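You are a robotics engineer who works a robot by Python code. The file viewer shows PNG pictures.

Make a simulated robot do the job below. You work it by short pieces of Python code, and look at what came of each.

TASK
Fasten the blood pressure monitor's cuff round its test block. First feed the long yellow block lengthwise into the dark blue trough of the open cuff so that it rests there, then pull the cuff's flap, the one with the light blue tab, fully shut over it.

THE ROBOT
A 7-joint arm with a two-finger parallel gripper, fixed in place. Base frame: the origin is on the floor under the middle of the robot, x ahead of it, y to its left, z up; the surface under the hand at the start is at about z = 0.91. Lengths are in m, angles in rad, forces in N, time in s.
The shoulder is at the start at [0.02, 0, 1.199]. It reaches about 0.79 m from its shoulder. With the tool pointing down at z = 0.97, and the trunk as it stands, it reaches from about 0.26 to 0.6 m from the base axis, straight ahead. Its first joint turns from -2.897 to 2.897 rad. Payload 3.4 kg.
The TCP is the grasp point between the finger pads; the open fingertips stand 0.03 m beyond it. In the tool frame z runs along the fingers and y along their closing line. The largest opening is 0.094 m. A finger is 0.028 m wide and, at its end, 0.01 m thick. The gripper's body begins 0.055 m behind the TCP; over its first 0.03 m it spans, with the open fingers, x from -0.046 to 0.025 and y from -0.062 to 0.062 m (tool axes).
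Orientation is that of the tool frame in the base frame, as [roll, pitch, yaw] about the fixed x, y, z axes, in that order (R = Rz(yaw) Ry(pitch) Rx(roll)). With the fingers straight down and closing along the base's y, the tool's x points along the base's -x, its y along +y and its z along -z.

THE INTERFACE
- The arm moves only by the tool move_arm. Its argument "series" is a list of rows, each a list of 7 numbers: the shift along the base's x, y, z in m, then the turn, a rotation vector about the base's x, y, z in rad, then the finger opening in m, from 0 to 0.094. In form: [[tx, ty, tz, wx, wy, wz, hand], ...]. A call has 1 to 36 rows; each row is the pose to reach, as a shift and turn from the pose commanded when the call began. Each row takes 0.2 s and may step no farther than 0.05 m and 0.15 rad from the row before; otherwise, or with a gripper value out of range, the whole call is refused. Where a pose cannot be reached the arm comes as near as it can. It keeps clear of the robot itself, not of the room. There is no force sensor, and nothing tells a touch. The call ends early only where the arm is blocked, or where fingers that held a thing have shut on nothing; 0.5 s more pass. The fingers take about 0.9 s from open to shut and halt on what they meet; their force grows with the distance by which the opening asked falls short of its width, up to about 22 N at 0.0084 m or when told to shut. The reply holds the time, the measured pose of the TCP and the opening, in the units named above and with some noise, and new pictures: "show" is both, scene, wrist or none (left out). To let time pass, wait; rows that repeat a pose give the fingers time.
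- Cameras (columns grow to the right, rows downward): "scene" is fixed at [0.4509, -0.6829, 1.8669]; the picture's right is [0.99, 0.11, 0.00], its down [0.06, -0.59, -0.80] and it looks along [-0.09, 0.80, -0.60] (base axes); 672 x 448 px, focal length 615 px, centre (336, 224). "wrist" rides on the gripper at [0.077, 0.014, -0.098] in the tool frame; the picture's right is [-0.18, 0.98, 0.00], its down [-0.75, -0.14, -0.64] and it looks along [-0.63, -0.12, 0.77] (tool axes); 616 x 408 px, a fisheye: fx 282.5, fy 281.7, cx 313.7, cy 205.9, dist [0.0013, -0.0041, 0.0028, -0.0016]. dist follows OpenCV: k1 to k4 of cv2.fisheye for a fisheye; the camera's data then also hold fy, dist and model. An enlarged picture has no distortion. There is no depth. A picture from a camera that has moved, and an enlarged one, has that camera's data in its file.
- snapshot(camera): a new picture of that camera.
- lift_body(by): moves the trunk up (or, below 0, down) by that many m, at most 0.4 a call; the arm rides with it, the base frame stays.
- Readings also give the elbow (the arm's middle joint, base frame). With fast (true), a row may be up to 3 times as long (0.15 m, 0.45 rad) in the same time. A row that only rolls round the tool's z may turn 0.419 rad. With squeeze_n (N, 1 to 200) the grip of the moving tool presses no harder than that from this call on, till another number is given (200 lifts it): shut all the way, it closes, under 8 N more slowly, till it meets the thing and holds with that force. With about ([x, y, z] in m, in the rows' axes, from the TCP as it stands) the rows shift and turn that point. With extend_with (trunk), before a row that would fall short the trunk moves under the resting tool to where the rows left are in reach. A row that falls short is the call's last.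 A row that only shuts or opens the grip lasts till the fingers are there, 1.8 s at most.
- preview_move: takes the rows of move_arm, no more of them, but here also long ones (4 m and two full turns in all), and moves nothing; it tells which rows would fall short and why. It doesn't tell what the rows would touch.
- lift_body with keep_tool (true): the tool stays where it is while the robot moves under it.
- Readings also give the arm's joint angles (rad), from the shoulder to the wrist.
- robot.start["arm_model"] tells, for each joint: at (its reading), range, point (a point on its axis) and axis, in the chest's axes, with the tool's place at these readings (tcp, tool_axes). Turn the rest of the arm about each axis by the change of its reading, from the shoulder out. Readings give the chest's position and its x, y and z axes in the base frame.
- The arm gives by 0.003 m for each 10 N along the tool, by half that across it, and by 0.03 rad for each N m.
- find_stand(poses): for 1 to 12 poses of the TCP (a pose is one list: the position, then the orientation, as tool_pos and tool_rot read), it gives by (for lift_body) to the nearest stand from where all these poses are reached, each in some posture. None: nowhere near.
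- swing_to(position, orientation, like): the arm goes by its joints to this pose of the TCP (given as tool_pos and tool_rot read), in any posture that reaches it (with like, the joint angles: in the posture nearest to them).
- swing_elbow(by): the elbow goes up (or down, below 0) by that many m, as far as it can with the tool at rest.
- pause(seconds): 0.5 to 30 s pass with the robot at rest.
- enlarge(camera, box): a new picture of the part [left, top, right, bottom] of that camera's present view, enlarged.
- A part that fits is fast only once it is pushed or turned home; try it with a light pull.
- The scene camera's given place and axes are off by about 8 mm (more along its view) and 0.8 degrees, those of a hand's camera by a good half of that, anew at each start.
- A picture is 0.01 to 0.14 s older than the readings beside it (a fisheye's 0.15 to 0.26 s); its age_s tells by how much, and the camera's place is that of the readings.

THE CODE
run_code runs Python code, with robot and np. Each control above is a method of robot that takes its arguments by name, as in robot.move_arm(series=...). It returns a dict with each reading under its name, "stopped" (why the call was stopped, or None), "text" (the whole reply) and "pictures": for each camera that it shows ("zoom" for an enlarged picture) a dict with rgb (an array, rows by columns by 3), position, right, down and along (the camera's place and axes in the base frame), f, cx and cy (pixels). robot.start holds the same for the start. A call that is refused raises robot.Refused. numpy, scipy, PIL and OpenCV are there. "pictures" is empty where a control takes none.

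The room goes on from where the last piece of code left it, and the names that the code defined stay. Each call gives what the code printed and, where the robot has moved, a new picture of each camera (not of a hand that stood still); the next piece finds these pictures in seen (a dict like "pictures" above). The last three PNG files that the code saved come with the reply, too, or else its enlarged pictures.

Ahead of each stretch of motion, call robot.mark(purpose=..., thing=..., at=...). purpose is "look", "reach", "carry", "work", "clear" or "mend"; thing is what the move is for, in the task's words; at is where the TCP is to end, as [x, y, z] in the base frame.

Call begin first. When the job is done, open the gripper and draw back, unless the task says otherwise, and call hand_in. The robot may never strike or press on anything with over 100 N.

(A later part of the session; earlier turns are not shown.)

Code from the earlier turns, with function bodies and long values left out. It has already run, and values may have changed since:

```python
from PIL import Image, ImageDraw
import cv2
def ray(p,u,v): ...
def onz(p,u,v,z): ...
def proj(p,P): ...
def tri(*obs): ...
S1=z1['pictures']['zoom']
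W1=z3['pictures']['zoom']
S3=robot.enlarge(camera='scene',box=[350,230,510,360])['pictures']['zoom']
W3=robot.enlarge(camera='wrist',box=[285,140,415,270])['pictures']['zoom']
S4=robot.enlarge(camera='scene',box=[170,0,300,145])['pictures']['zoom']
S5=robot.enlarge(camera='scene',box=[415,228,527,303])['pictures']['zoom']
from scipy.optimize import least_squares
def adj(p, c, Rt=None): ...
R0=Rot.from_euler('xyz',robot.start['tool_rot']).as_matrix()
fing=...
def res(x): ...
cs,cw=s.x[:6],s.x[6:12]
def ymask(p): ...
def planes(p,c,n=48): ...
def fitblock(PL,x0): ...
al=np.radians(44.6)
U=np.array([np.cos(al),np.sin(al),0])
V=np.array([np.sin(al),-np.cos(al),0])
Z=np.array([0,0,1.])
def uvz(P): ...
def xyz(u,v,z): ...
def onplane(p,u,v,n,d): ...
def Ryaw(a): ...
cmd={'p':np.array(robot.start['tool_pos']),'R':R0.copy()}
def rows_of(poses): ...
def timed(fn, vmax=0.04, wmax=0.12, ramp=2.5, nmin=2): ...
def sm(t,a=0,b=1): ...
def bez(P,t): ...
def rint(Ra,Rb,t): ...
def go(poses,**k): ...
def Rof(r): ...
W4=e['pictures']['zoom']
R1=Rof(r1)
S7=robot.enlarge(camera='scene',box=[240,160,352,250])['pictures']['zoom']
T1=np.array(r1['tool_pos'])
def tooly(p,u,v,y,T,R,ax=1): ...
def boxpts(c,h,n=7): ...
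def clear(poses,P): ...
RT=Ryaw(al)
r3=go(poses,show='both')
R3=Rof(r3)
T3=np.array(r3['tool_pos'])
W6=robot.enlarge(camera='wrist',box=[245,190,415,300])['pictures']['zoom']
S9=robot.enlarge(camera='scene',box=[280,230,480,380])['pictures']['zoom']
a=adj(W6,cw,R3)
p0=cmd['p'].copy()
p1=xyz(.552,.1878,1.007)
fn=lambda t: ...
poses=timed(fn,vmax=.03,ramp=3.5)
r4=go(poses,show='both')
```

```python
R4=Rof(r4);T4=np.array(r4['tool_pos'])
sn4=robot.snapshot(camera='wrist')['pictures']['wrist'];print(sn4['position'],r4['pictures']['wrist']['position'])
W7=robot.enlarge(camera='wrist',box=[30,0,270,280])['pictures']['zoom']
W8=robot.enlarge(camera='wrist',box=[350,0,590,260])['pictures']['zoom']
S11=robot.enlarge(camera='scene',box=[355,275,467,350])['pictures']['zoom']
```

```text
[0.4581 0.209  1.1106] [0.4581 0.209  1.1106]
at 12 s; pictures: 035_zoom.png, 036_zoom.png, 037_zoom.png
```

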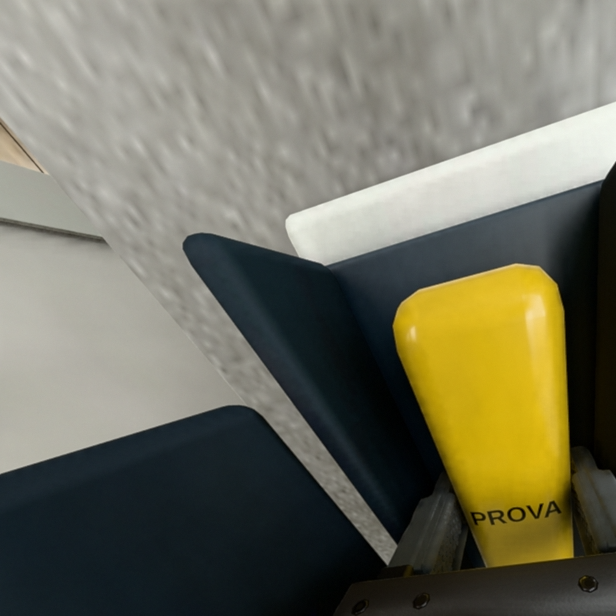

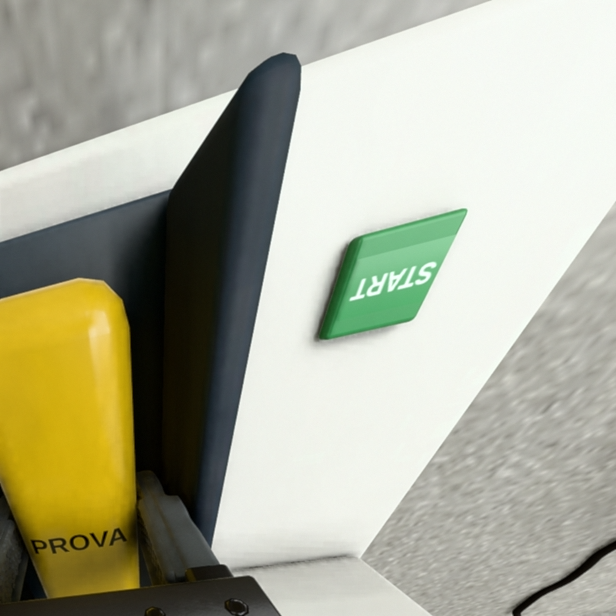

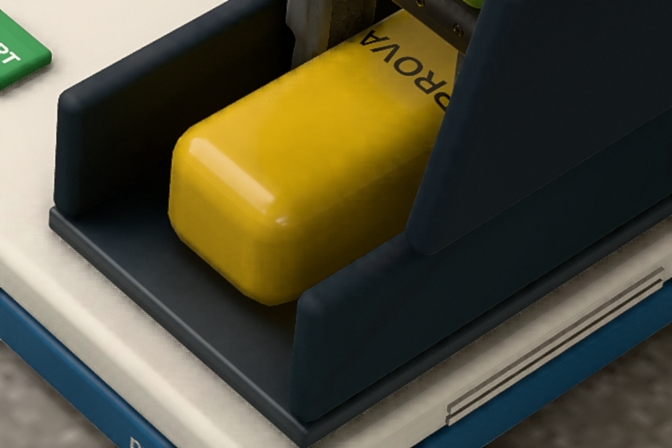

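```python
def edgepts(p,polys,kind='dark',step=9):
    rgb=cv2.GaussianBlur(p['rgb'].astype(np.uint8),(3,3),0);h=cv2.cvtColor(rgb,cv2.COLOR_RGB2HSV)
    if kind=='dark': m=(rgb[...,0]<72).astype(np.uint8)
    else: m=((rgb[...,2].astype(int)-rgb[...,0]>22)).astype(np.uint8)
    m=cv2.morphologyEx(m,cv2.MORPH_OPEN,np.ones((3,3),np.uint8))
    cs_=[c[:,0,:] for c in cv2.findContours(m,cv2.RETR_LIST,cv2.CHAIN_APPROX_NONE)[0] if len(c)>100]
    c=np.concatenate(cs_);roi=np.zeros(m.shape,np.uint8)
    for pl in polys: cv2.polylines(roi,[np.array(pl,np.int32)],False,1,13)
    H,W_=m.shape
    c=c[(roi[c[:,1],c[:,0]]>0)&(c[:,0]>1)&(c[:,1]>1)&(c[:,0]<W_-2)&(c[:,1]<H-2)]
    return c[::step].astype(float)
E=[]
def add(p,Rt,part,polys,kind='dark',step=9):
    q=edgepts(p,polys,kind,step);E.append((p,Rt,part,q));print(part,len(q),end='; ')
add(S3,None,'L',[[(108,268),(110,212),(118,203),(368,67),(380,72),(376,120)]])
add(S3,None,'R',[[(519,168),(524,176),(514,232)]])
add(S3,None,'F',[[(378,132),(430,102)],[(505,58),(550,34),(563,42),(517,162)]])
add(S3,None,'B',[[(106,288),(250,412)],[(258,412),(510,248)]])
add(S5,None,'F',[[(170,234),(260,184)],[(382,116),(462,70),(478,75),(487,92),(404,296)]])
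add(S5,None,'T',[[(263,178),(272,154),(358,105),(425,159),(418,184),(329,236),(263,180)]],'blue',5)
add(W3,R0,'L',[[(542,280),(561,340),(550,348),(505,324)]])
add(W3,R0,'R',[[(79,260),(77,308),(400,476),(406,468),(397,420)]])
add(W3,R0,'F',[[(93,580),(121,372),(133,361),(350,470),(353,550)]])
add(W3,R0,'B',[[(80,240),(221,66),(535,268)],[(490,320),(398,402)]])
add(W7,R4,'R',[[(322,263),(205,233),(183,243),(200,282),(370,505)]])
add(W7,R4,'F',[[(2,474),(228,405),(252,409),(290,450),(380,560)]])
add(W7,R4,'B',[[(335,263),(598,182)]])
add(W8,R4,'L',[[(175,185),(250,72),(282,53),(300,65),(216,540)]])
add(W8,R4,'B',[[(2,242),(165,191)]])
gn=dict(al=al,uc=.55,hl=.11,vL=.129,vR=.2466,ht=.006,zt=1.03,zf=.969,zb=.96,fv=.2575,fz=1.0367,fa=.16,fl=.125,fw=.075,ft=.006,tr=.134,tn=.014,thr=.006,thn=.014,thu=.02,tu=0.,fo=0.001)
gk=list(gn)
def parts(g):
    a=g['al'];U_=np.array([np.cos(a),np.sin(a),0]);V_=np.array([np.sin(a),-np.cos(a),0]);A=np.array([U_,V_,Z])
    o=xyz(.55,.1876,0);P=lambda u,v,z:o+(u-.55)*U_+(v-.1876)*V_+z*Z
    er=np.sin(g['fa'])*V_+np.cos(g['fa'])*Z;en=np.cos(g['fa'])*V_-np.sin(g['fa'])*Z;AF=np.array([U_,en,er]);f0=P(g['uc'],g['fv'],g['fz'])
    return {'L':(P(g['uc'],g['vL'],g['zt']-.035),A,np.array([g['hl'],g['ht'],.035]),g['ht']*.9),
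      'R':(P(g['uc'],g['vR'],g['zt']-.035),A,np.array([g['hl'],g['ht'],.035]),g['ht']*.9),
      'B':(P(g['uc'],(g['vL']+g['vR'])/2,(g['zf']+g['zb'])/2),A,np.array([g['hl']+g['fo'],(g['vR']-g['vL'])/2+g['ht']+g['fo'],(g['zf']-g['zb'])/2]),.002),
      'F':(f0+er*g['fl']/2,AF,np.array([g['fw'],g['ft'],g['fl']/2+g['ft']]),g['ft']*.9),
      'T':(f0+er*g['tr']+en*g['tn']+U_*g['tu'],AF,np.array([g['thu'],g['thn'],g['thr']]),.002)}
def raydist(p,q,part):
    c,A,h,r=part;x=(q[:,0]+.5-p['cx'])/p['f'];y=(q[:,1]+.5-p['cy'])/p['f']
    d=np.outer(x,p['right'])+np.outer(y,p['down'])+p['along'];d/=np.linalg.norm(d,axis=1)[:,None]
    o=A@(p['position']-c);d=d@A.T
    def sd(t):
        e=np.abs(o+d*t[:,None])-(h-r);return np.linalg.norm(np.maximum(e,0),axis=1)+np.minimum(e.max(1),0)-r
    lo=np.zeros(len(q));hi=np.full(len(q),2.)
    for _ in range(42):
        a=lo+(hi-lo)*.382;b=lo+(hi-lo)*.618;k=sd(a)<sd(b);hi=np.where(k,b,hi);lo=np.where(k,lo,a)
    return sd((lo+hi)/2)
fing2=[(S4,P,u,v) for P,u,v in fing]+[(S7,T1+R1@q,u,v) for q,u,v in(([.014,-.057,.03],235,368),([-.014,-.057,.03],287,387),([.014,.047,.03],364,256),([-.014,.047,.03],413,273))]+[(S9,T3+R3@q,u,v) for q,u,v in(([.014,-.042,.03],240,383),([-.014,-.042,.03],276,362))]
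fingw=[([.014,-.047,.03],140,446),([-.014,-.047,.03],177,527),([.014,.047,.03],506,383),([-.014,.047,.03],503,480)]
def res2(x):
    g=dict(zip(gk,x[15:]));c1,c2=x[:6],x[6:12];PP=parts(g)
    r=[c1[:3]/.006,c1[3:]/.009,c2[:3]/.003,c2[3:]/.005,[g['tu']/.0002,g['fo']/.001,(g['zf']-g['zb']-.009)/.002]]
    for p,Rt,k,q in E: r.append(raydist(adj(p,c1) if Rt is None else adj(p,c2,Rt),q,PP[k])/.0012)
    for p,P,u,v in fing2: r.append((proj(adj(p,c1),P)-[u,v])/3)
    for q,u,v in fingw: r.append((proj(adj(W4,c2,R1),T1+R1@q)-[u,v])/2.5)
    P=x[12:15]
    r+=[(proj(adj(S1,c1),P)-[218,239]),(proj(adj(W1,c2,R0),P)-[311,221]),(proj(adj(W8,c2,R4),P)-[393,281])/2]
    return np.concatenate(r)
s2=least_squares(res2,np.r_[cs,cw,.3724,.3059,.9658,list(gn.values())],loss='soft_l1',diff_step=None,x_scale=.001,jac='3-point',max_nfev=40)
G=dict(zip(gk,s2.x[15:]));print();print(s2.x[:15],s2.cost);print({k:round(float(v),4) for k,v in G.items()});print('TCP',uvz(T4))
```

```text
L 44; R 9; F 29; B 59; F 49; T 72; L 15; R 49; F 59; B 62; R 47; F 46; B 20; L 83; B 9; 
[ 0.0026 -0.0062  0.0028 -0.0029 -0.005   0.0117 -0.0012 -0.0008  0.0013
  0.0017  0.0047 -0.0008  0.3741  0.3071  0.9631] 25.30122634711445
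{'al': 0.7869, 'uc': 0.5528, 'hl': 0.1095, 'vL': 0.1307, 'vR': 0.2486, 'ht': 0.0056, 'zt': 1.0221, 'zf': 0.9596, 'zb': 0.9595, 'fv': 0.2595, 'fz': 1.0369, 'fa': 0.1701, 'fl': 0.1177, 'fw': 0.0747, 'ft': 0.0063, 'tr': 0.1295, 'tn': 0.0079, 'thr': 0.0063, 'thn': 0.0143, 'thu': 0.0201, 'tu': -0.0, 'fo': 0.0053}
TCP [0.5493 0.188  1.0145]
at 12 s; pictures: none, as the robot has not moved
```

```python
def surf(lo,hi,d):
    ax=[np.linspace(a,b,max(2,int(np.ceil((b-a)/d))+1)) for a,b in zip(lo,hi)]
    g=np.stack(np.meshgrid(*ax),-1).reshape(-1,3)
    return g[(np.isclose(g,lo)|np.isclose(g,hi)).any(1)]
def handpts(h,d=.004):
    P=[]
    for sg in(-1,1):
        for lo,hi in(([-.014,h/2,.002],[.014,h/2+.01,.03]),([-.014,h/2,-.056],[.014,h/2+.015,.002])): P.append(surf(lo,hi,d)*[1,sg,1])
    return np.concatenate(P)
body=np.concatenate([surf([-.046,-.047,-.13],[.025,.047,-.055],.008),surf([-.05,-.05,-.25],[.05,.05,-.13],.01),surf([.062,-.006,-.13],[.108,.036,-.085],.008)])
HG=dict(v=.2578,z=1.0307,uc=.551);TH0=-.170
def flapframe(th):
    er=-np.sin(th)*V+np.cos(th)*Z;en=np.cos(th)*V+np.sin(th)*Z
    return xyz(HG['uc'],HG['v'],HG['z']),np.array([U,er,en])
FL=([-.075,0,-.0063],[.075,.130,.0063]);TB=([-.02,.1295,-.0063],[.02,.142,.022])
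def bd(q,b): return np.linalg.norm(np.maximum(0,np.maximum(np.array(b[0])-q,q-np.array(b[1]))),axis=1).min()
def Rtool(gam,rho):
    zz=np.sin(gam)*U-np.cos(gam)*(-np.sin(rho)*V+np.cos(rho)*Z);yy=-(np.cos(rho)*V+np.sin(rho)*Z)
    return np.c_[np.cross(yy,zz),yy,zz]
FP=handpts(0,.001)
def hook(th,gap=0.):
    t=np.clip((th-TH0)/(np.pi/2-TH0),0,1)
    R=Rtool(np.radians(38-18*t),np.radians(-22*(1-t)))
    o,A=flapframe(th);q=(FP-[0.004,0,.03])@R.T@A.T+[0.004,.109-.003*t,0]
    hgt=np.where((abs(q[:,0])<.02)&(q[:,1]>.1295)&(q[:,1]<.142),.022,np.where(q[:,1]<.13,.0063,-1))
    k=np.argmax(hgt-q[:,2]);n=(hgt-q[:,2])[k]
    return o+A.T@[0.004,.109-.003*t,n+gap]-R@[0.004,0,.03],R,0.,(hgt[k],FP[k],n)
for th in np.linspace(TH0,np.pi/2,11):
    p,R,h,i=hook(th);o,A=flapframe(th);q=(body@R.T+p-o)@A.T
    print(round(np.degrees(th)),uvz(p),i,round(min(bd(q,FL),bd(q,TB)),3))
pu=cmd['p']+[0,0,.0055]-.002*U
pp,Rp,_,_=hook(TH0,.014)
tip0=pu+RT@[0,0,.03];tip1=pp+Rp@[0,0,.03];print(uvz(tip0),uvz(tip1))
def fn(t):
    tip=bez([tip0,tip0+[0,0,.12],tip0+[0,0,.17],xyz(.50,.17,1.24),xyz(.50,.34,1.24),tip1],t)
    R=rint(RT,Rp,sm(t,.12,.85));return tip-R@[0,0,.03],R,float(.071*(1-sm(t,.15,.55)))
trav=timed(fn,vmax=.035,wmax=.12)
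o,A=flapframe(TH0)
for p,R,h in trav:
    hp=np.concatenate([handpts(min(.071,h+.03)),body]);q=(hp@R.T+p-o)@A.T
    print(uvz(p),round(h,3),round(min(bd(q,FL),bd(q,TB)),3),round(np.linalg.norm(p-R[:,2]*.205-[.02,0,1.199]),3))
arc=timed(lambda t:hook(TH0+t*(np.pi/2-TH0))[:3],vmax=.02)
print(len(trav),len(arc),clear(arc,np.concatenate([handpts(0),body])))
print(robot.preview_move(series=rows_of(trav+arc))['text'])
```

```text
-10 [0.5397 0.3184 1.1568] (np.float64(0.022), array([0.011, 0.015, 0.002]), np.float64(0.03288783927250408)) 0.039
0 [0.5405 0.2965 1.1645] (np.float64(0.022), array([0.013, 0.015, 0.002]), np.float64(0.030172887122015678)) 0.044
10 [0.5414 0.2732 1.1679] (np.float64(0.022), array([0.013, 0.015, 0.002]), np.float64(0.026862026796554708)) 0.049
20 [0.5422 0.2499 1.1668] (np.float64(0.022), array([0.014, 0.015, 0.002]), np.float64(0.023608788586892873)) 0.05
30 [0.5431 0.2272 1.161 ] (np.float64(0.022), array([0.014, 0.015, 0.002]), np.float64(0.019910294447483663)) 0.05
40 [0.544  0.2064 1.1511] (np.float64(0.0063), array([0.014, 0.01 , 0.03 ]), np.float64(0.016350157731504097)) 0.051
50 [0.5448 0.1898 1.1394] (np.float64(0.0063), array([0.014, 0.01 , 0.03 ]), np.float64(0.015378891639367129)) 0.053
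60 [0.5457 0.1755 1.125 ] (np.float64(0.0063), array([0.014, 0.01 , 0.03 ]), np.float64(0.014197879846932203)) 0.056
70 [0.5467 0.1642 1.1081] (np.float64(0.0063), array([0.014, 0.01 , 0.03 ]), np.float64(0.012837451693538974)) 0.059
80 [0.5476 0.1562 1.0896] (np.float64(0.0063), array([0.014, 0.01 , 0.03 ]), np.float64(0.011332211493359508)) 0.062
90 [0.5485 0.1518 1.07  ] (np.float64(0.0063), array([0.014, 0.004, 0.03 ]), np.float64(0.009720201433256689)) 0.065
[0.55   0.1878 0.9825] [0.5582 0.3234 1.1325]
[0.55   0.1878 1.0262] 0.071 0.013 0.564
[0.5498 0.1878 1.0535] 0.071 0.016 0.566
[0.5487 0.1877 1.0877] 0.071 0.022 0.569
[0.545  0.1888 1.1217] 0.064 0.027 0.567
[0.5376 0.1926 1.1548] 0.045 0.028 0.558
[0.5282 0.2003 1.1821] 0.022 0.035 0.546
[0.5192 0.2113 1.2022] 0.006 0.04 0.534
[0.5108 0.2267 1.2172] 0.0 0.034 0.525
[0.5039 0.2483 1.2271] 0.0 0.028 0.52
[0.5011 0.2798 1.2281] 0.0 0.03 0.524
[0.507  0.3102 1.2148] 0.0 0.022 0.538
[0.5204 0.329  1.1901] 0.0 0.001 0.552
[0.5332 0.3332 1.1664] 0.0 0.0 0.559
[0.5397 0.3322 1.1544] 0.0 0.0 0.56
14 13 {'base': np.float64(0.078), 'btn': np.float64(0.113), 'floor': np.float64(0.068), 'wallL': np.float64(0.01), 'wallR': np.float64(0.079), 'disp': np.float64(0.082), 'vial': np.float64(0.361), 'mag': np.float64(0.413)}
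every row is in reach
at 12 s; pictures: scene, wrist
```

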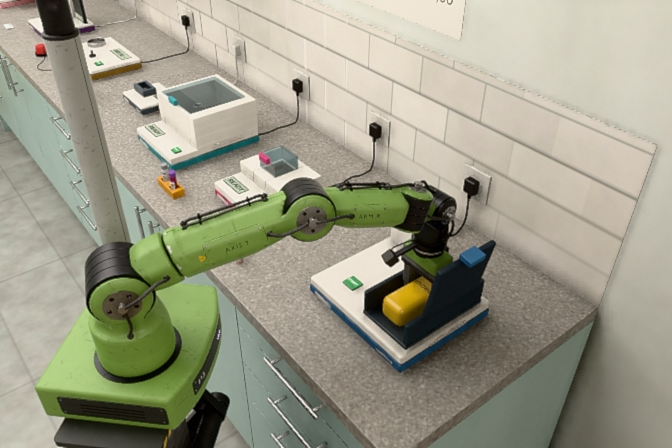

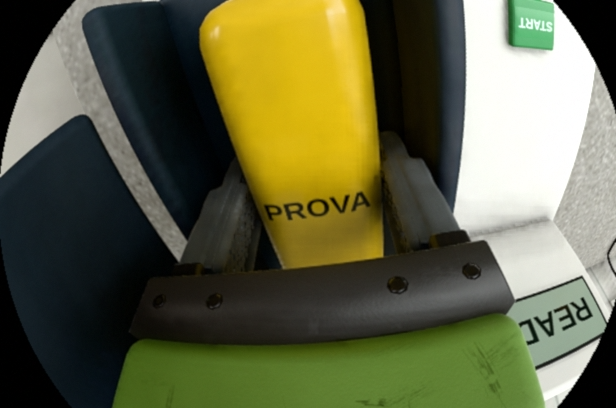

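```python
HF=.040
FO=handpts(HF,.001);FI=FO[FO[:,1]>0];FO=FO[FO[:,1]<0]
FO=np.concatenate([FO,surf([.009,-HF/2,-.04],[.014,-HF/2+.003,.005],.001),surf([-.014,-HF/2,-.04],[-.009,-HF/2+.003,.005],.001)])
def fork(th,gap=0.):
    t=np.clip((th-TH0)/(np.pi/2-TH0),0,1)
    R=Rtool(np.radians(36-16*t),np.radians(-13+35*(1-(1-t)**2.6)))
    c=np.array([.014,-HF/2,.03]);tg=np.array([-.002,.112+.002*t,0])
    o,A=flapframe(th);q=(FO-c)@R.T@A.T+tg
    hgt=np.where((abs(q[:,0])<.02)&(q[:,1]>.1295)&(q[:,1]<.142),.022,np.where(q[:,1]<.13,.0063,-1))
    k=np.argmax(hgt-q[:,2]);n=(hgt-q[:,2])[k]
    return o+A.T@(tg+[0,0,n+gap])-R@c,R,HF,(hgt[k],FO[k],round(n,4))
for th in np.linspace(TH0,np.pi/2,11):
    p,R,h,i=fork(th);o,A=flapframe(th);q=(body@R.T+p-o)@A.T;qi=(FI@R.T+p-o)@A.T
    print(round(np.degrees(th)),uvz(p),i,round(min(bd(q,FL),bd(q,TB)),3),'inner',round(min(bd(qi,FL),bd(qi,TB)),3),round(qi[:,1].min(),3))
pp,Rp,_,_=fork(TH0,.003)
tip1=pp+Rp@[0,0,.03]
def fn(t):
    tip=bez([tip0,tip0+[0,0,.13],xyz(.53,.17,1.19),xyz(.48,.20,1.24),tip1-Rp[:,2]*.12,tip1-Rp[:,2]*.07,tip1],t)
    R=rint(RT,Rp,sm(t,.1,.75));return tip-R@[0,0,.03],R,float(.071 if t<.3 else .058)
trav=timed(fn,vmax=.033,wmax=.12,ramp=3)
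o,A=flapframe(TH0)
for p,R,h in trav:
    hp=np.concatenate([handpts(h),body]);q=(hp@R.T+p-o)@A.T
    print(uvz(p),round(h,3),round(min(bd(q,FL),bd(q,TB)),3),round(np.linalg.norm(p-R[:,2]*.205-[.02,0,1.199]),3))
print('min',min(min(bd(q,FL),bd(q,TB)) for q in [(np.concatenate([handpts(h),body])@R.T+p-o)@A.T for p,R,h in map(fn,np.linspace(0,1,100))]))
arc=timed(lambda t:fork(TH0+t*(np.pi/2-TH0))[:3],vmax=.02)
print(len(trav),len(arc),clear(arc,np.concatenate([handpts(HF),body])))
print(robot.preview_move(series=rows_of(trav+arc))['text'])
```

```text
-10 [0.5427 0.2881 1.1732] (np.float64(0.022), array([ 0.014, -0.017,  0.005]), np.float64(0.0238)) 0.045 inner 0.008 0.114
0 [0.5436 0.2633 1.1772] (np.float64(0.022), array([ 0.014, -0.017,  0.005]), np.float64(0.0232)) 0.048 inner 0.008 0.116
10 [0.5445 0.2383 1.1772] (np.float64(0.022), array([ 0.014, -0.017,  0.005]), np.float64(0.0221)) 0.05 inner 0.008 0.118
20 [0.5454 0.2137 1.1732] (np.float64(0.022), array([ 0.014, -0.017,  0.005]), np.float64(0.0205)) 0.051 inner 0.008 0.121
30 [0.5464 0.1902 1.1652] (np.float64(0.022), array([ 0.014, -0.017,  0.005]), np.float64(0.0184)) 0.051 inner 0.008 0.125
40 [0.5473 0.1686 1.1534] (np.float64(0.022), array([ 0.014, -0.017,  0.005]), np.float64(0.0158)) 0.051 inner 0.008 0.129
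50 [0.5482 0.1497 1.1381] (np.float64(0.022), array([ 0.014, -0.017,  0.005]), np.float64(0.0129)) 0.051 inner 0.009 0.134
60 [0.5491 0.1341 1.1198] (np.float64(0.022), array([ 0.014, -0.017,  0.005]), np.float64(0.0098)) 0.051 inner 0.009 0.139
70 [0.55   0.1226 1.0993] (np.float64(0.022), array([ 0.014, -0.017,  0.005]), np.float64(0.0068)) 0.05 inner 0.01 0.144
80 [0.551  0.1159 1.0798] (np.float64(0.0063), array([ 0.014, -0.02 ,  0.03 ]), np.float64(0.0063)) 0.052 inner 0.009 0.148
90 [0.5519 0.1129 1.0601] (np.float64(0.0063), array([ 0.014, -0.02 ,  0.03 ]), np.float64(0.0063)) 0.055 inner 0.009 0.151
[0.5499 0.1878 1.023 ] 0.071 0.013 0.564
[0.5495 0.1874 1.044 ] 0.071 0.015 0.565
[0.5476 0.1866 1.0754] 0.071 0.021 0.566
[0.544  0.186  1.1067] 0.071 0.027 0.567
[0.5378 0.1867 1.1375] 0.071 0.032 0.564
[0.5289 0.1901 1.1675] 0.071 0.033 0.556
[0.5174 0.198  1.1957] 0.058 0.039 0.543
[0.5056 0.211  1.2182] 0.058 0.033 0.529
[0.496  0.2273 1.2331] 0.058 0.037 0.518
[0.4895 0.2476 1.2416] 0.058 0.043 0.51
[0.4898 0.2747 1.2404] 0.058 0.046 0.509
[0.5049 0.2939 1.2223] 0.058 0.028 0.521
[0.524  0.2958 1.1976] 0.058 0.014 0.528
[0.5365 0.2929 1.181 ] 0.058 0.014 0.531
[0.5427 0.291  1.1727] 0.058 0.014 0.532
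min 0.013430577244975053
15 14 {'base': np.float64(0.059), 'btn': np.float64(0.078), 'floor': np.float64(0.055), 'wallL': np.float64(0.011), 'wallR': np.float64(0.088), 'disp': np.float64(0.074), 'vial': np.float64(0.303), 'mag': np.float64(0.344)}
every row is in reach
at 12 s; pictures: scene, wrist
```

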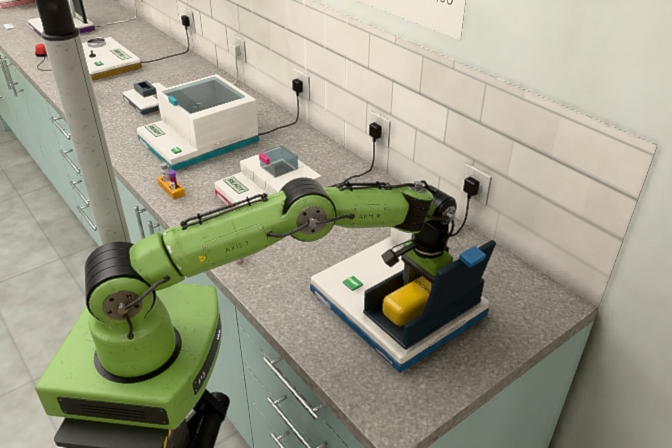

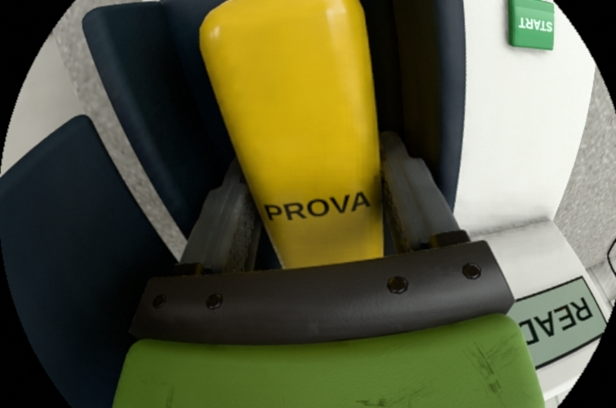

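```python
robot.mark(purpose='clear',thing='long yellow block',at=[float(a) for a in pu])
r5=go([(pu,RT,0.),(pu,RT,.071)],show='both')
```

```text
clock: 13.0
tool_pos: [0.5228, 0.2519, 1.0138]
tool_rot: [3.14, -0.006, -2.368]
opening: 0.071
joint angles: [-0.463, 1.21, -0.182, 0.721, -0.461, 1.18, 0.052]
elbow: [0.3035, 0.1345, 1.282]
joints allow a turn about the tool's z of: [4.014, -3.316]
trunk travel left (down, up): [-0.318, 0.068]
chest position: [0.002, 0.0017, 1.1974]
chest axes: [[1.0, -0.0001, -0.0022], [0.0001, 1.0, -0.0016], [0.0022, 0.0016, 1.0]]
cmd [0.5235 0.2525 1.0125] err [-0.0007 -0.0006  0.0013] [-0.0031  0.0054 -0.0048]
at 13 s; pictures: scene, wrist
```

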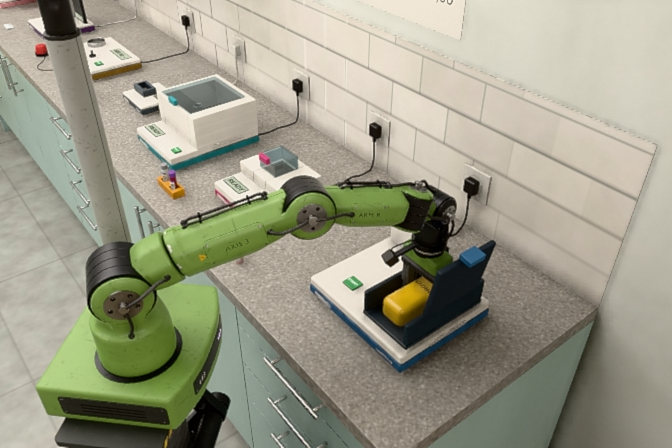

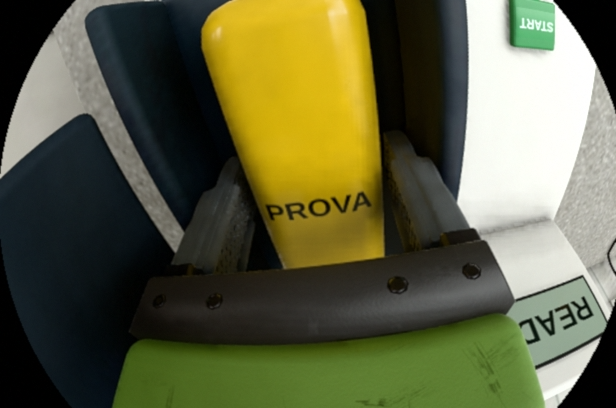

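```python
HG['uc']=.554
pp,Rp,_,_=fork(TH0,.003);tip1=pp+Rp@[0,0,.03]
trav=timed(fn,vmax=.033,wmax=.12,ramp=3)
robot.mark(purpose='reach',thing="light blue tab of the cuff's flap",at=[float(a) for a in pp])
r6=go(trav,show='both')
R6=Rof(r6);T6=np.array(r6['tool_pos'])
W9=robot.enlarge(camera='wrist',box=[170,10,460,290])['pictures']['zoom']
S12=robot.enlarge(camera='scene',box=[350,200,520,360])['pictures']['zoom']
```

```text
clock: 16.5
tool_pos: [0.5916, 0.1749, 1.1739]
tool_rot: [2.866, 0.608, -2.524]
opening: 0.0584
joint angles: [-0.01, 0.906, 0.037, 0.949, -0.773, 0.754, 0.012]
elbow: [0.2956, 0.0039, 1.3702]
joints allow a turn about the tool's z of: [4.712, -3.665]
trunk travel left (down, up): [-0.318, 0.068]
chest position: [0.0027, 0.0014, 1.1984]
chest axes: [[1.0, 0.0, -0.002], [0.0, 1.0, -0.0009], [0.002, 0.0009, 1.0]]
cmd [0.5929 0.1759 1.1727] err [-0.0013 -0.001   0.0012] [-0.0027  0.0004 -0.0002]
at 16 s; pictures: scene, wrist, 045_zoom.png, 046_zoom.png
```

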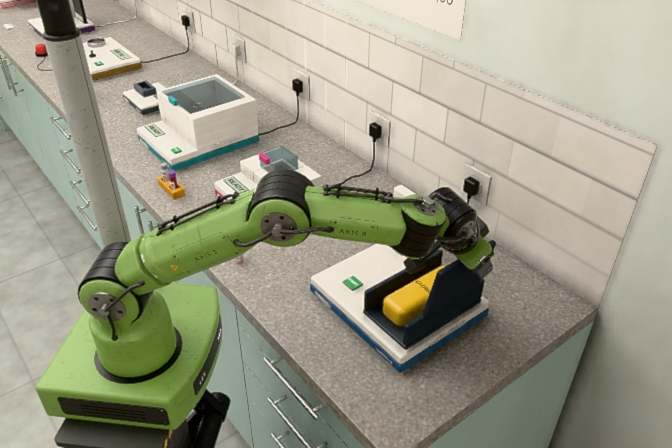

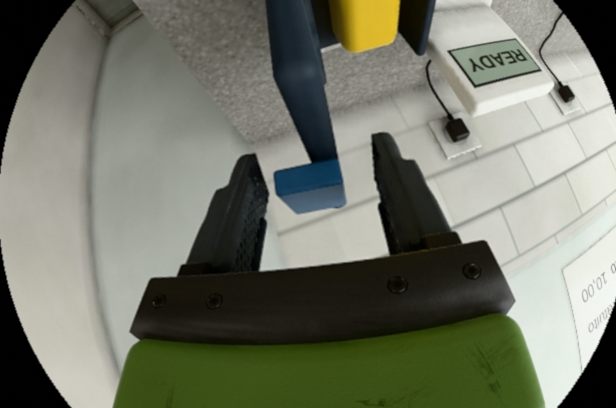

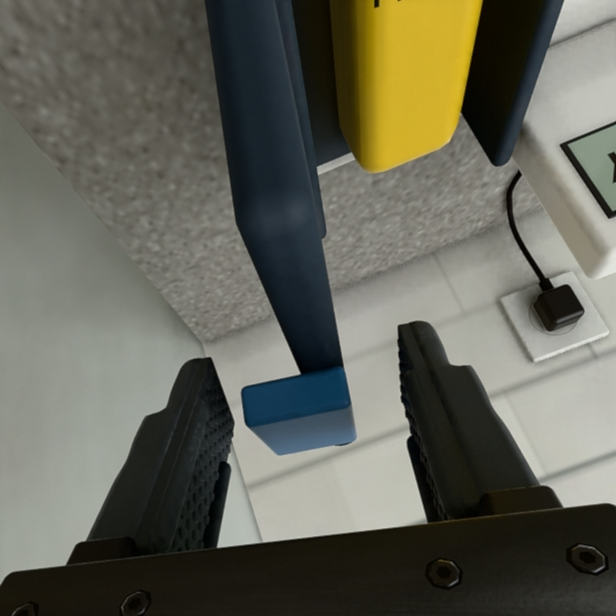

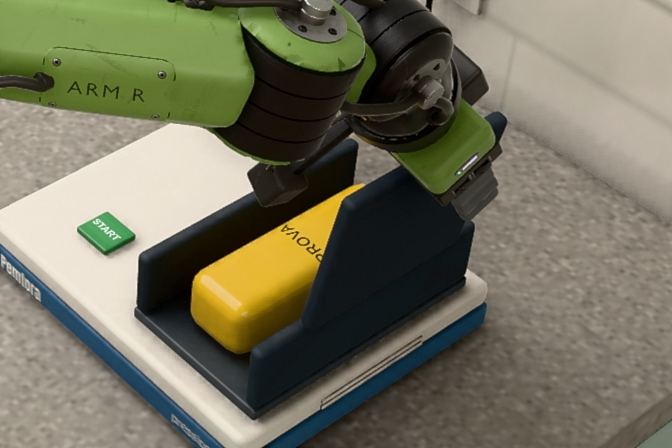

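```python
add(W9,R6,'T',[[(298,375),(243,388),(245,424),(278,455),(332,446)],[(356,438),(351,405),(344,372)]],'blue',5)
add(W9,R6,'F',[[(206,5),(236,222),(299,368)],[(324,250),(342,362)]])
add(W9,R6,'L',[[(560,8),(510,160),(497,166),(470,128)]])
s3=least_squares(res2,s2.x,loss='soft_l1',x_scale=.001,jac='3-point',max_nfev=25)
G=dict(zip(gk,s3.x[15:]));print();print(s3.x[:15],s3.cost);print({k:round(float(v),4) for k,v in G.items()})
PP=parts(G);o,A=flapframe(TH0)
print('tab in my flap frame',A@(PP['T'][0]-o),'flap',A@(PP['F'][0]-o),'tab in tool',R6.T@(PP['T'][0]-T6))
```

```text
T 54; F 51; L 25; 
[ 0.0044 -0.0035  0.0061 -0.0055 -0.0057  0.0144  0.0003 -0.0008 -0.0004
  0.0052  0.0035 -0.0021  0.3736  0.3056  0.9646] 43.12965822850087
{'al': 0.7879, 'uc': 0.5516, 'hl': 0.1096, 'vL': 0.1312, 'vR': 0.2489, 'ht': 0.0056, 'zt': 1.0242, 'zf': 0.9613, 'zb': 0.9612, 'fv': 0.2599, 'fz': 1.0389, 'fa': 0.1681, 'fl': 0.1181, 'fw': 0.0748, 'ft': 0.0063, 'tr': 0.1308, 'tn': 0.0082, 'thr': 0.0059, 'thn': 0.0143, 'thu': 0.0202, 'tu': -0.0, 'fo': 0.005}
tab in my flap frame [-0.0014  0.1392  0.0086] flap [-0.0016  0.0675  0.0006] tab in tool [-0.0025 -0.0007  0.0111]
at 16 s; pictures: none, as the robot has not moved
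```

```python
HG.update(v=.2588,z=1.032)
pe=fork(np.pi/2)[0]
robot.mark(purpose='work',thing="cuff's flap with the light blue tab",at=[float(a) for a in pe])
TH1=np.radians(36)
arc1=timed(lambda t:fork(TH0+t*(TH1-TH0))[:3],vmax=.018,wmax=.09,ramp=3.5)
print(len(arc1))
r7=go(arc1,show='both',squeeze_n=10)
R7=Rof(r7);T7=np.array(r7['tool_pos'])
W10=robot.enlarge(camera='wrist',box=[150,0,460,290])['pictures']['zoom']
S13=robot.enlarge(camera='scene',box=[350,200,520,360])['pictures']['zoom']
```

```text
10
clock: 18.9
tool_pos: [0.5155, 0.2582, 1.1611]
tool_rot: [-2.848, 0.481, -2.219]
opening: 0.0403
joint angles: [-0.742, 0.635, -0.412, 1.51, -0.19, 0.463, -0.241]
elbow: [0.1889, 0.1376, 1.4395]
joints allow a turn about the tool's z of: [3.491, -3.316]
trunk travel left (down, up): [-0.318, 0.068]
chest position: [0.0027, 0.0018, 1.1987]
chest axes: [[1.0, 0.0, -0.0015], [0.0, 1.0, -0.0014], [0.0015, 0.0014, 1.0]]
cmd [0.5167 0.2592 1.1601] err [-0.0012 -0.001   0.001 ] [-0.0003  0.0012  0.0049]
at 19 s; pictures: scene, wrist, 049_zoom.png, 050_zoom.png
```

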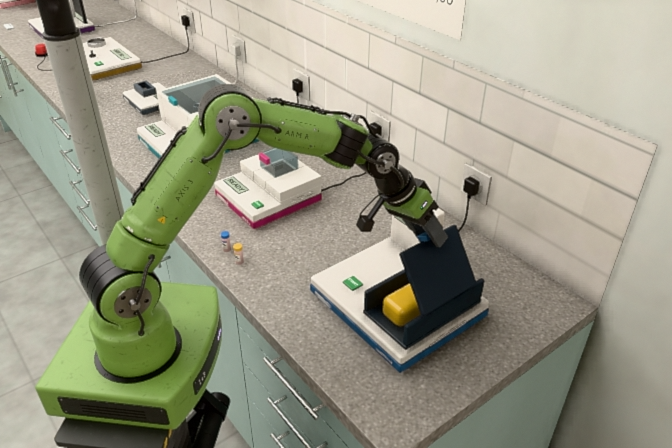

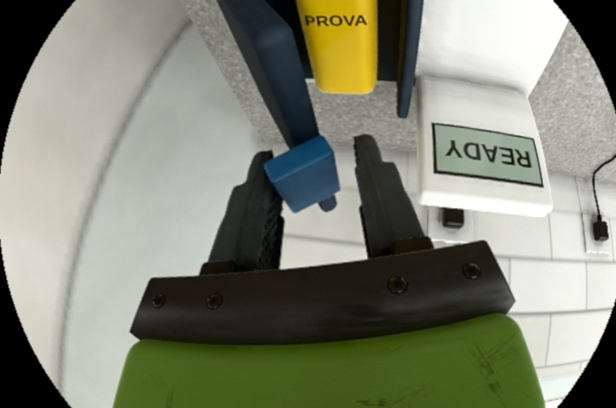

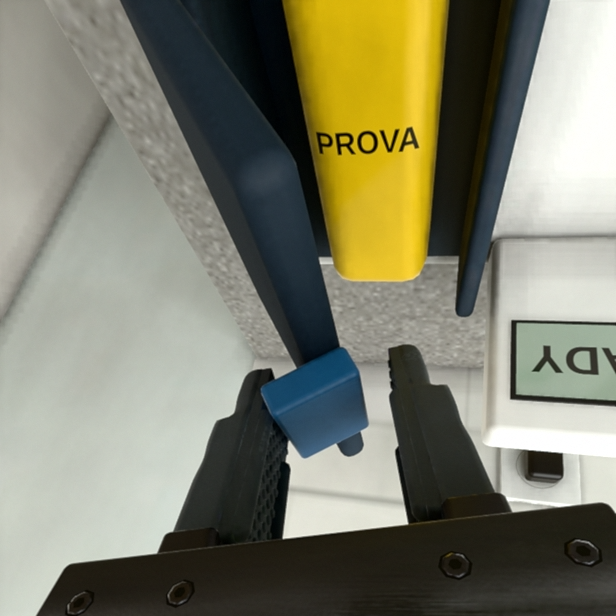

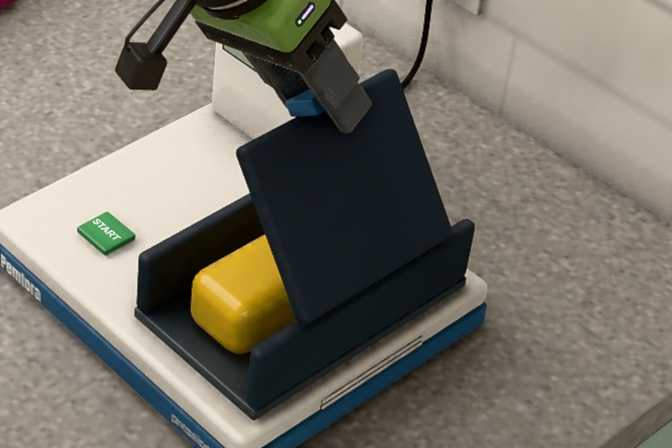

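```python
n0=len(E)
add(W10,R7,'T',[[(296,369),(266,382)],[(305,458),(334,445)],[(368,425),(358,372),(344,349)]],'blue',4)
add(W10,R7,'F',[[(122,3),(200,180),(296,365)],[(218,52),(290,150)],[(320,265),(338,342)],[(338,447),(348,456),(362,448),(361,437)]],step=7)
add(S13,None,'F',[[(290,120),(240,145),(237,155),(250,190)],[(268,238),(296,316)],[(365,82),(392,69),(398,78),(450,224)]],step=5)
E2=E[n0:];del E[n0:]
c1,c2=s3.x[:6],s3.x[6:12]
def fitflap(EE,x0):
    def r(x):
        g=dict(G);g.update(fv=x[0],fz=x[1],fa=x[2]);PP=parts(g)
        return np.concatenate([raydist(adj(p,c1) if Rt is None else adj(p,c2,Rt),q,PP[k])/.001 for p,Rt,k,q in EE])
    s=least_squares(r,x0,loss='soft_l1',jac='3-point',x_scale=.001);return s.x,np.std(s.fun)
xf,e=fitflap(E2,[.255,1.037,-.63]);print();print(xf,np.degrees(xf[2]),e)
d=G['fa']-xf[2];Q=np.array([[np.cos(d),-np.sin(d)],[np.sin(d),np.cos(d)]])
f0=np.array([G['fv'],G['fz']]);H=np.linalg.solve(np.eye(2)-Q,xf[:2]-Q@f0);print('hinge',H)
d=G['fa']+np.pi/2;Q=np.array([[np.cos(d),-np.sin(d)],[np.sin(d),np.cos(d)]]);fc=H+Q@(f0-H);print('closed f0',fc,'tab v',fc[0]-G['tr'],'top z',fc[1]+.0063)
```

```text
T 43; F 66; F 78; 
[ 0.2543  1.0384 -0.6156] -35.271732534854706 0.6115972431539789
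hinge [0.2578 1.0318]
closed f0 [0.2504 1.0328] tab v 0.11966895634931018 top z 1.0390955695190636
at 19 s; pictures: none, as the robot has not moved
```

```python
TH2=np.radians(92)
def fn2(t):
    p,R,h,_=fork(TH1+t*(TH2-TH1));return p-.002*t*V,R,h
arc2=timed(fn2,vmax=.017,wmax=.09,ramp=4)
print(len(arc2),uvz(arc2[-1][0]))
r8=go(arc2,show='both')
R8=Rof(r8);T8=np.array(r8['tool_pos'])
W11=robot.enlarge(camera='wrist',box=[150,0,460,290])['pictures']['zoom']
S14=robot.enlarge(camera='scene',box=[345,235,495,360])['pictures']['zoom']
```

```text
11 [0.5549 0.1118 1.0574]
clock: 21.4
tool_pos: [0.4733, 0.3074, 1.0644]
tool_rot: [-2.725, 0.324, -2.226]
opening: 0.041
joint angles: [-0.977, 0.852, -0.396, 1.524, 0.073, 0.426, -0.124]
elbow: [0.179, 0.2121, 1.3833]
joints allow a turn about the tool's z of: [3.665, -3.665]
trunk travel left (down, up): [-0.318, 0.068]
chest position: [0.0008, 0.0021, 1.1965]
chest axes: [[1.0, 0.0, -0.0008], [0.0, 1.0, -0.0016], [0.0008, 0.0016, 1.0]]
cmd [0.4736 0.3101 1.0574] err [-0.0003 -0.0027  0.007 ] [-0.0051 -0.0087 -0.0017]
at 21 s; pictures: scene, wrist, 053_zoom.png, 054_zoom.png
```

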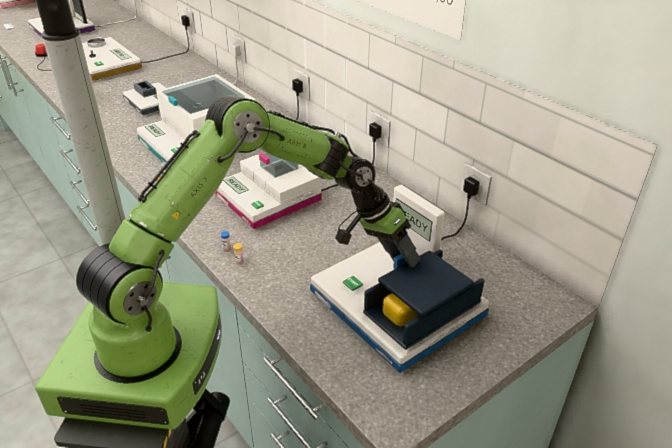

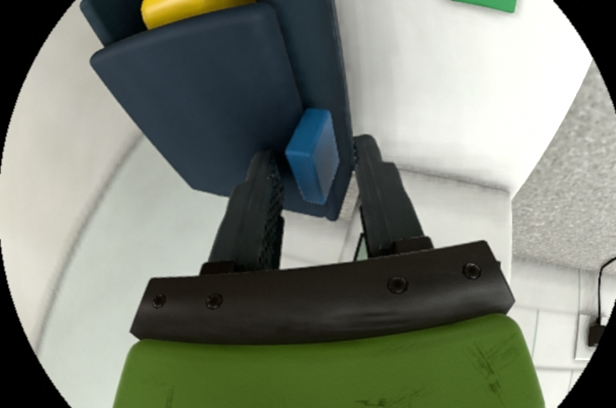

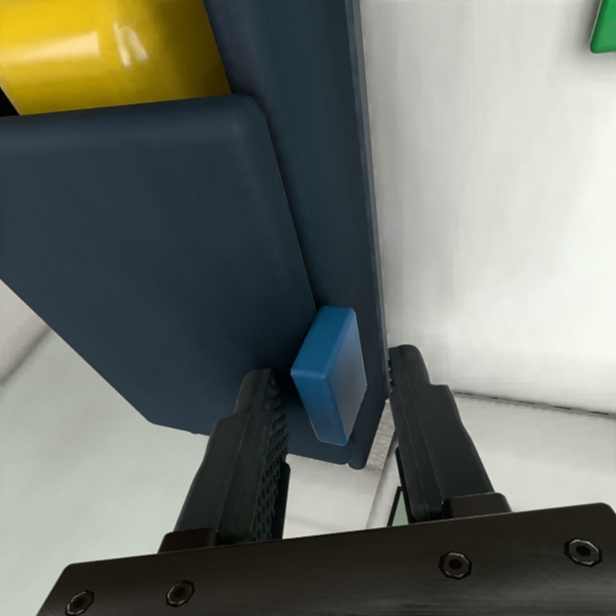

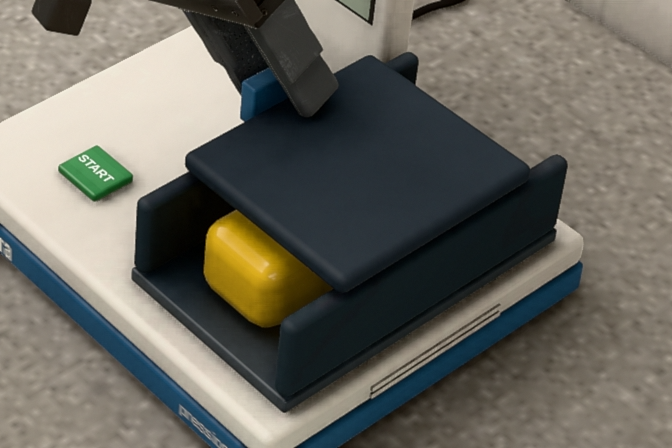

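```python
n0=len(E)
add(S14,None,'F',[[(236,125),(188,152),(185,162)],[(345,68),(368,54),(380,59)],[(422,88),(525,163)]],step=4)
add(W11,R8,'F',[[(25,114),(225,95)],[(2,280),(148,421),(188,431)],[(292,455),(335,464)]],step=6)
E3=E[n0:];del E[n0:]
xf3,e=fitflap(E3,[.2504,1.033,-1.55]);print();print(xf3,np.degrees(xf3[2]),e)
print('tip',uvz(T8+R8@[.014,-.0205,.03]))
S15=robot.enlarge(camera='scene',box=[358,255,433,330])['pictures']['zoom']
W12=robot.enlarge(camera='wrist',box=[270,140,370,240])['pictures']['zoom']
W13=robot.enlarge(camera='wrist',box=[70,0,380,240])['pictures']['zoom']
for nme,p in(('a',S15),('b',W12),('c',W13)):
    Image.fromarray((255*(p['rgb']/255.)**.5).astype(np.uint8)).save(nme+'.png')
```

```text
F 58; F 73; 
[ 0.2505  1.0349 -1.5789] -90.46428378496367 0.581127858582299
tip [0.55   0.145  1.0418]
at 21 s; pictures: a.png, b.png, c.png
```

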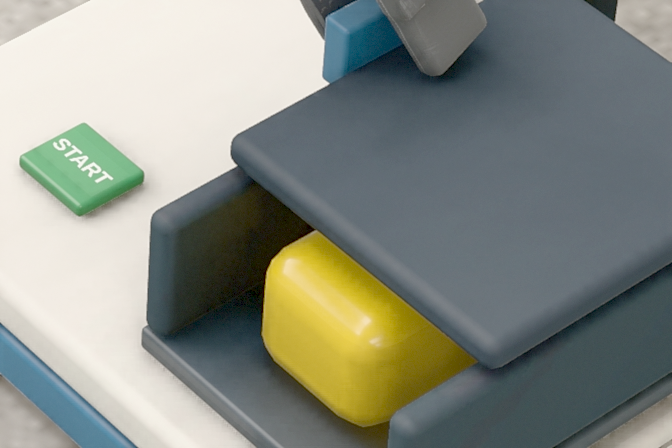

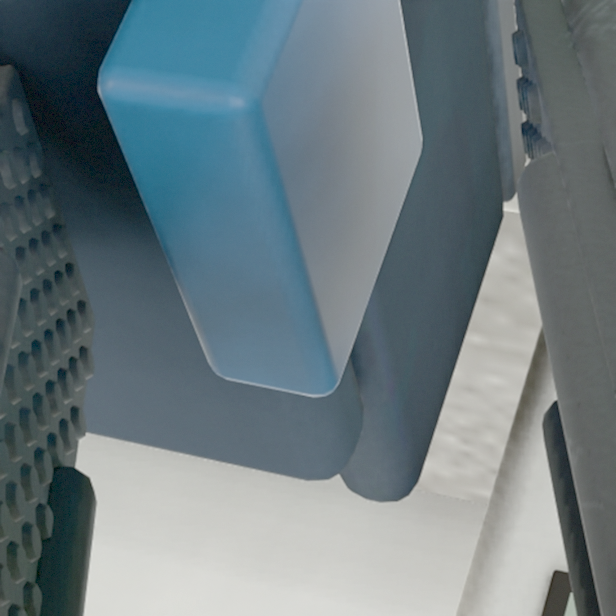

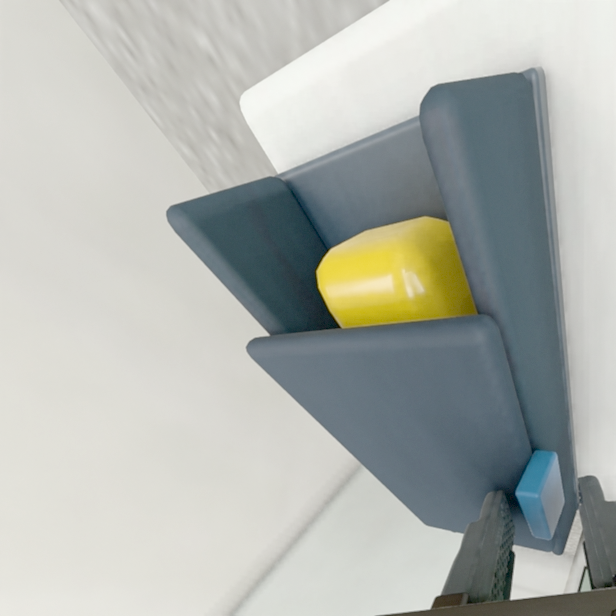

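```python
p0=cmd['p'].copy();Rc=cmd['R'].copy();p1=p0-Rc[:,2]*.13+[0,0,.02]-.02*U
robot.mark(purpose='clear',thing="cuff's flap with the light blue tab",at=[float(a) for a in p1])
poses=timed(lambda t:(bez([p0,p0-Rc[:,2]*.08,p1],t),Rc,float(HF+(.094-HF)*sm(t,.1,.7))),vmax=.035,ramp=3)
r9=go(poses,show='both');R9=Rof(r9)
S16=robot.enlarge(camera='scene',box=[345,235,495,360])['pictures']['zoom']
n0=len(E)
add(S16,None,'F',[[(236,125),(188,152),(185,162)],[(345,68),(368,54),(380,59)],[(422,88),(525,163)]],step=4)
E4=E[n0:];del E[n0:]
from scipy.spatial import cKDTree
ref=edgepts(S14,[[(236,125),(188,152),(185,162)],[(345,68),(368,54),(380,59)],[(422,88),(525,163)]],step=1)
print('flap outline shift px',cKDTree(ref).query(E4[0][3])[0].mean(),cKDTree(ref).query(E4[0][3])[0].max())
S17=robot.enlarge(camera='scene',box=[296,170,520,380])['pictures']['zoom']
```

```text
clock: 23.2
tool_pos: [0.3947, 0.2962, 1.1932]
tool_rot: [-2.738, 0.327, -2.225]
opening: 0.0941
joint angles: [-1.206, 0.475, -0.494, 1.693, 0.183, 0.651, -0.185]
elbow: [0.0982, 0.1533, 1.4673]
joints allow a turn about the tool's z of: [3.316, -3.142]
trunk travel left (down, up): [-0.318, 0.068]
chest position: [0.0003, 0.0018, 1.198]
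chest axes: [[1.0, 0.0, -0.0009], [0.0, 1.0, -0.0017], [0.0009, 0.0017, 1.0]]
cmd [0.3955 0.2974 1.1907] err [-0.0008 -0.0012  0.0025] [ 0.0048 -0.0008  0.0035]
F 59; flap outline shift px 0.0847457627118644 1.0
at 23 s; pictures: scene, wrist, 060_zoom.png, 061_zoom.png
```

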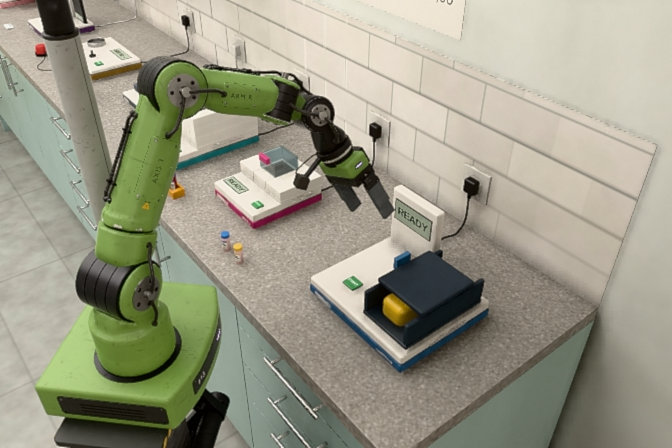

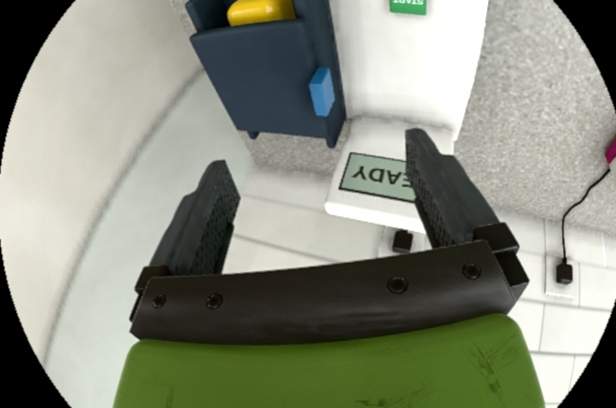

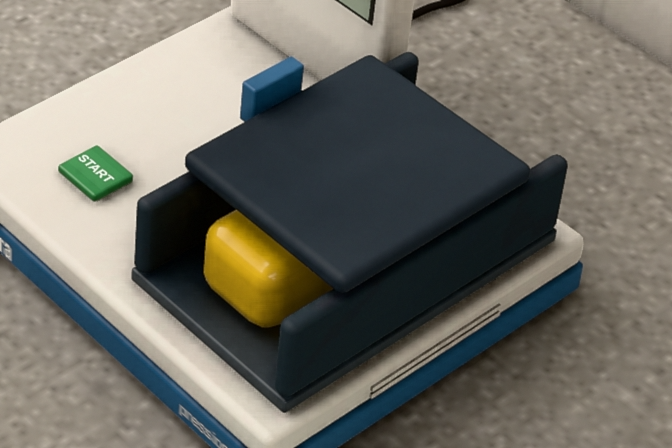

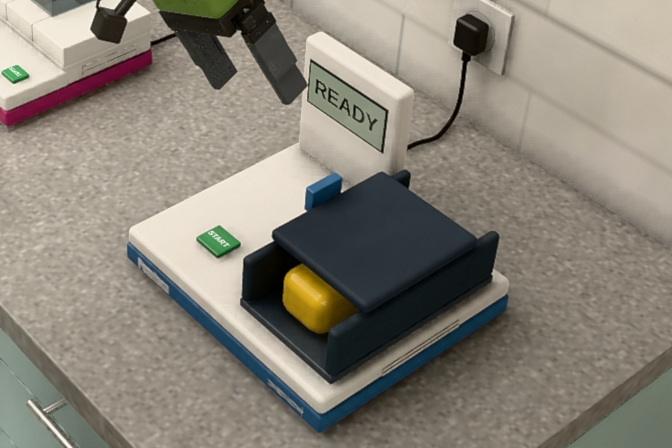

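Request:
hand_in()

```text
Handed in.
```

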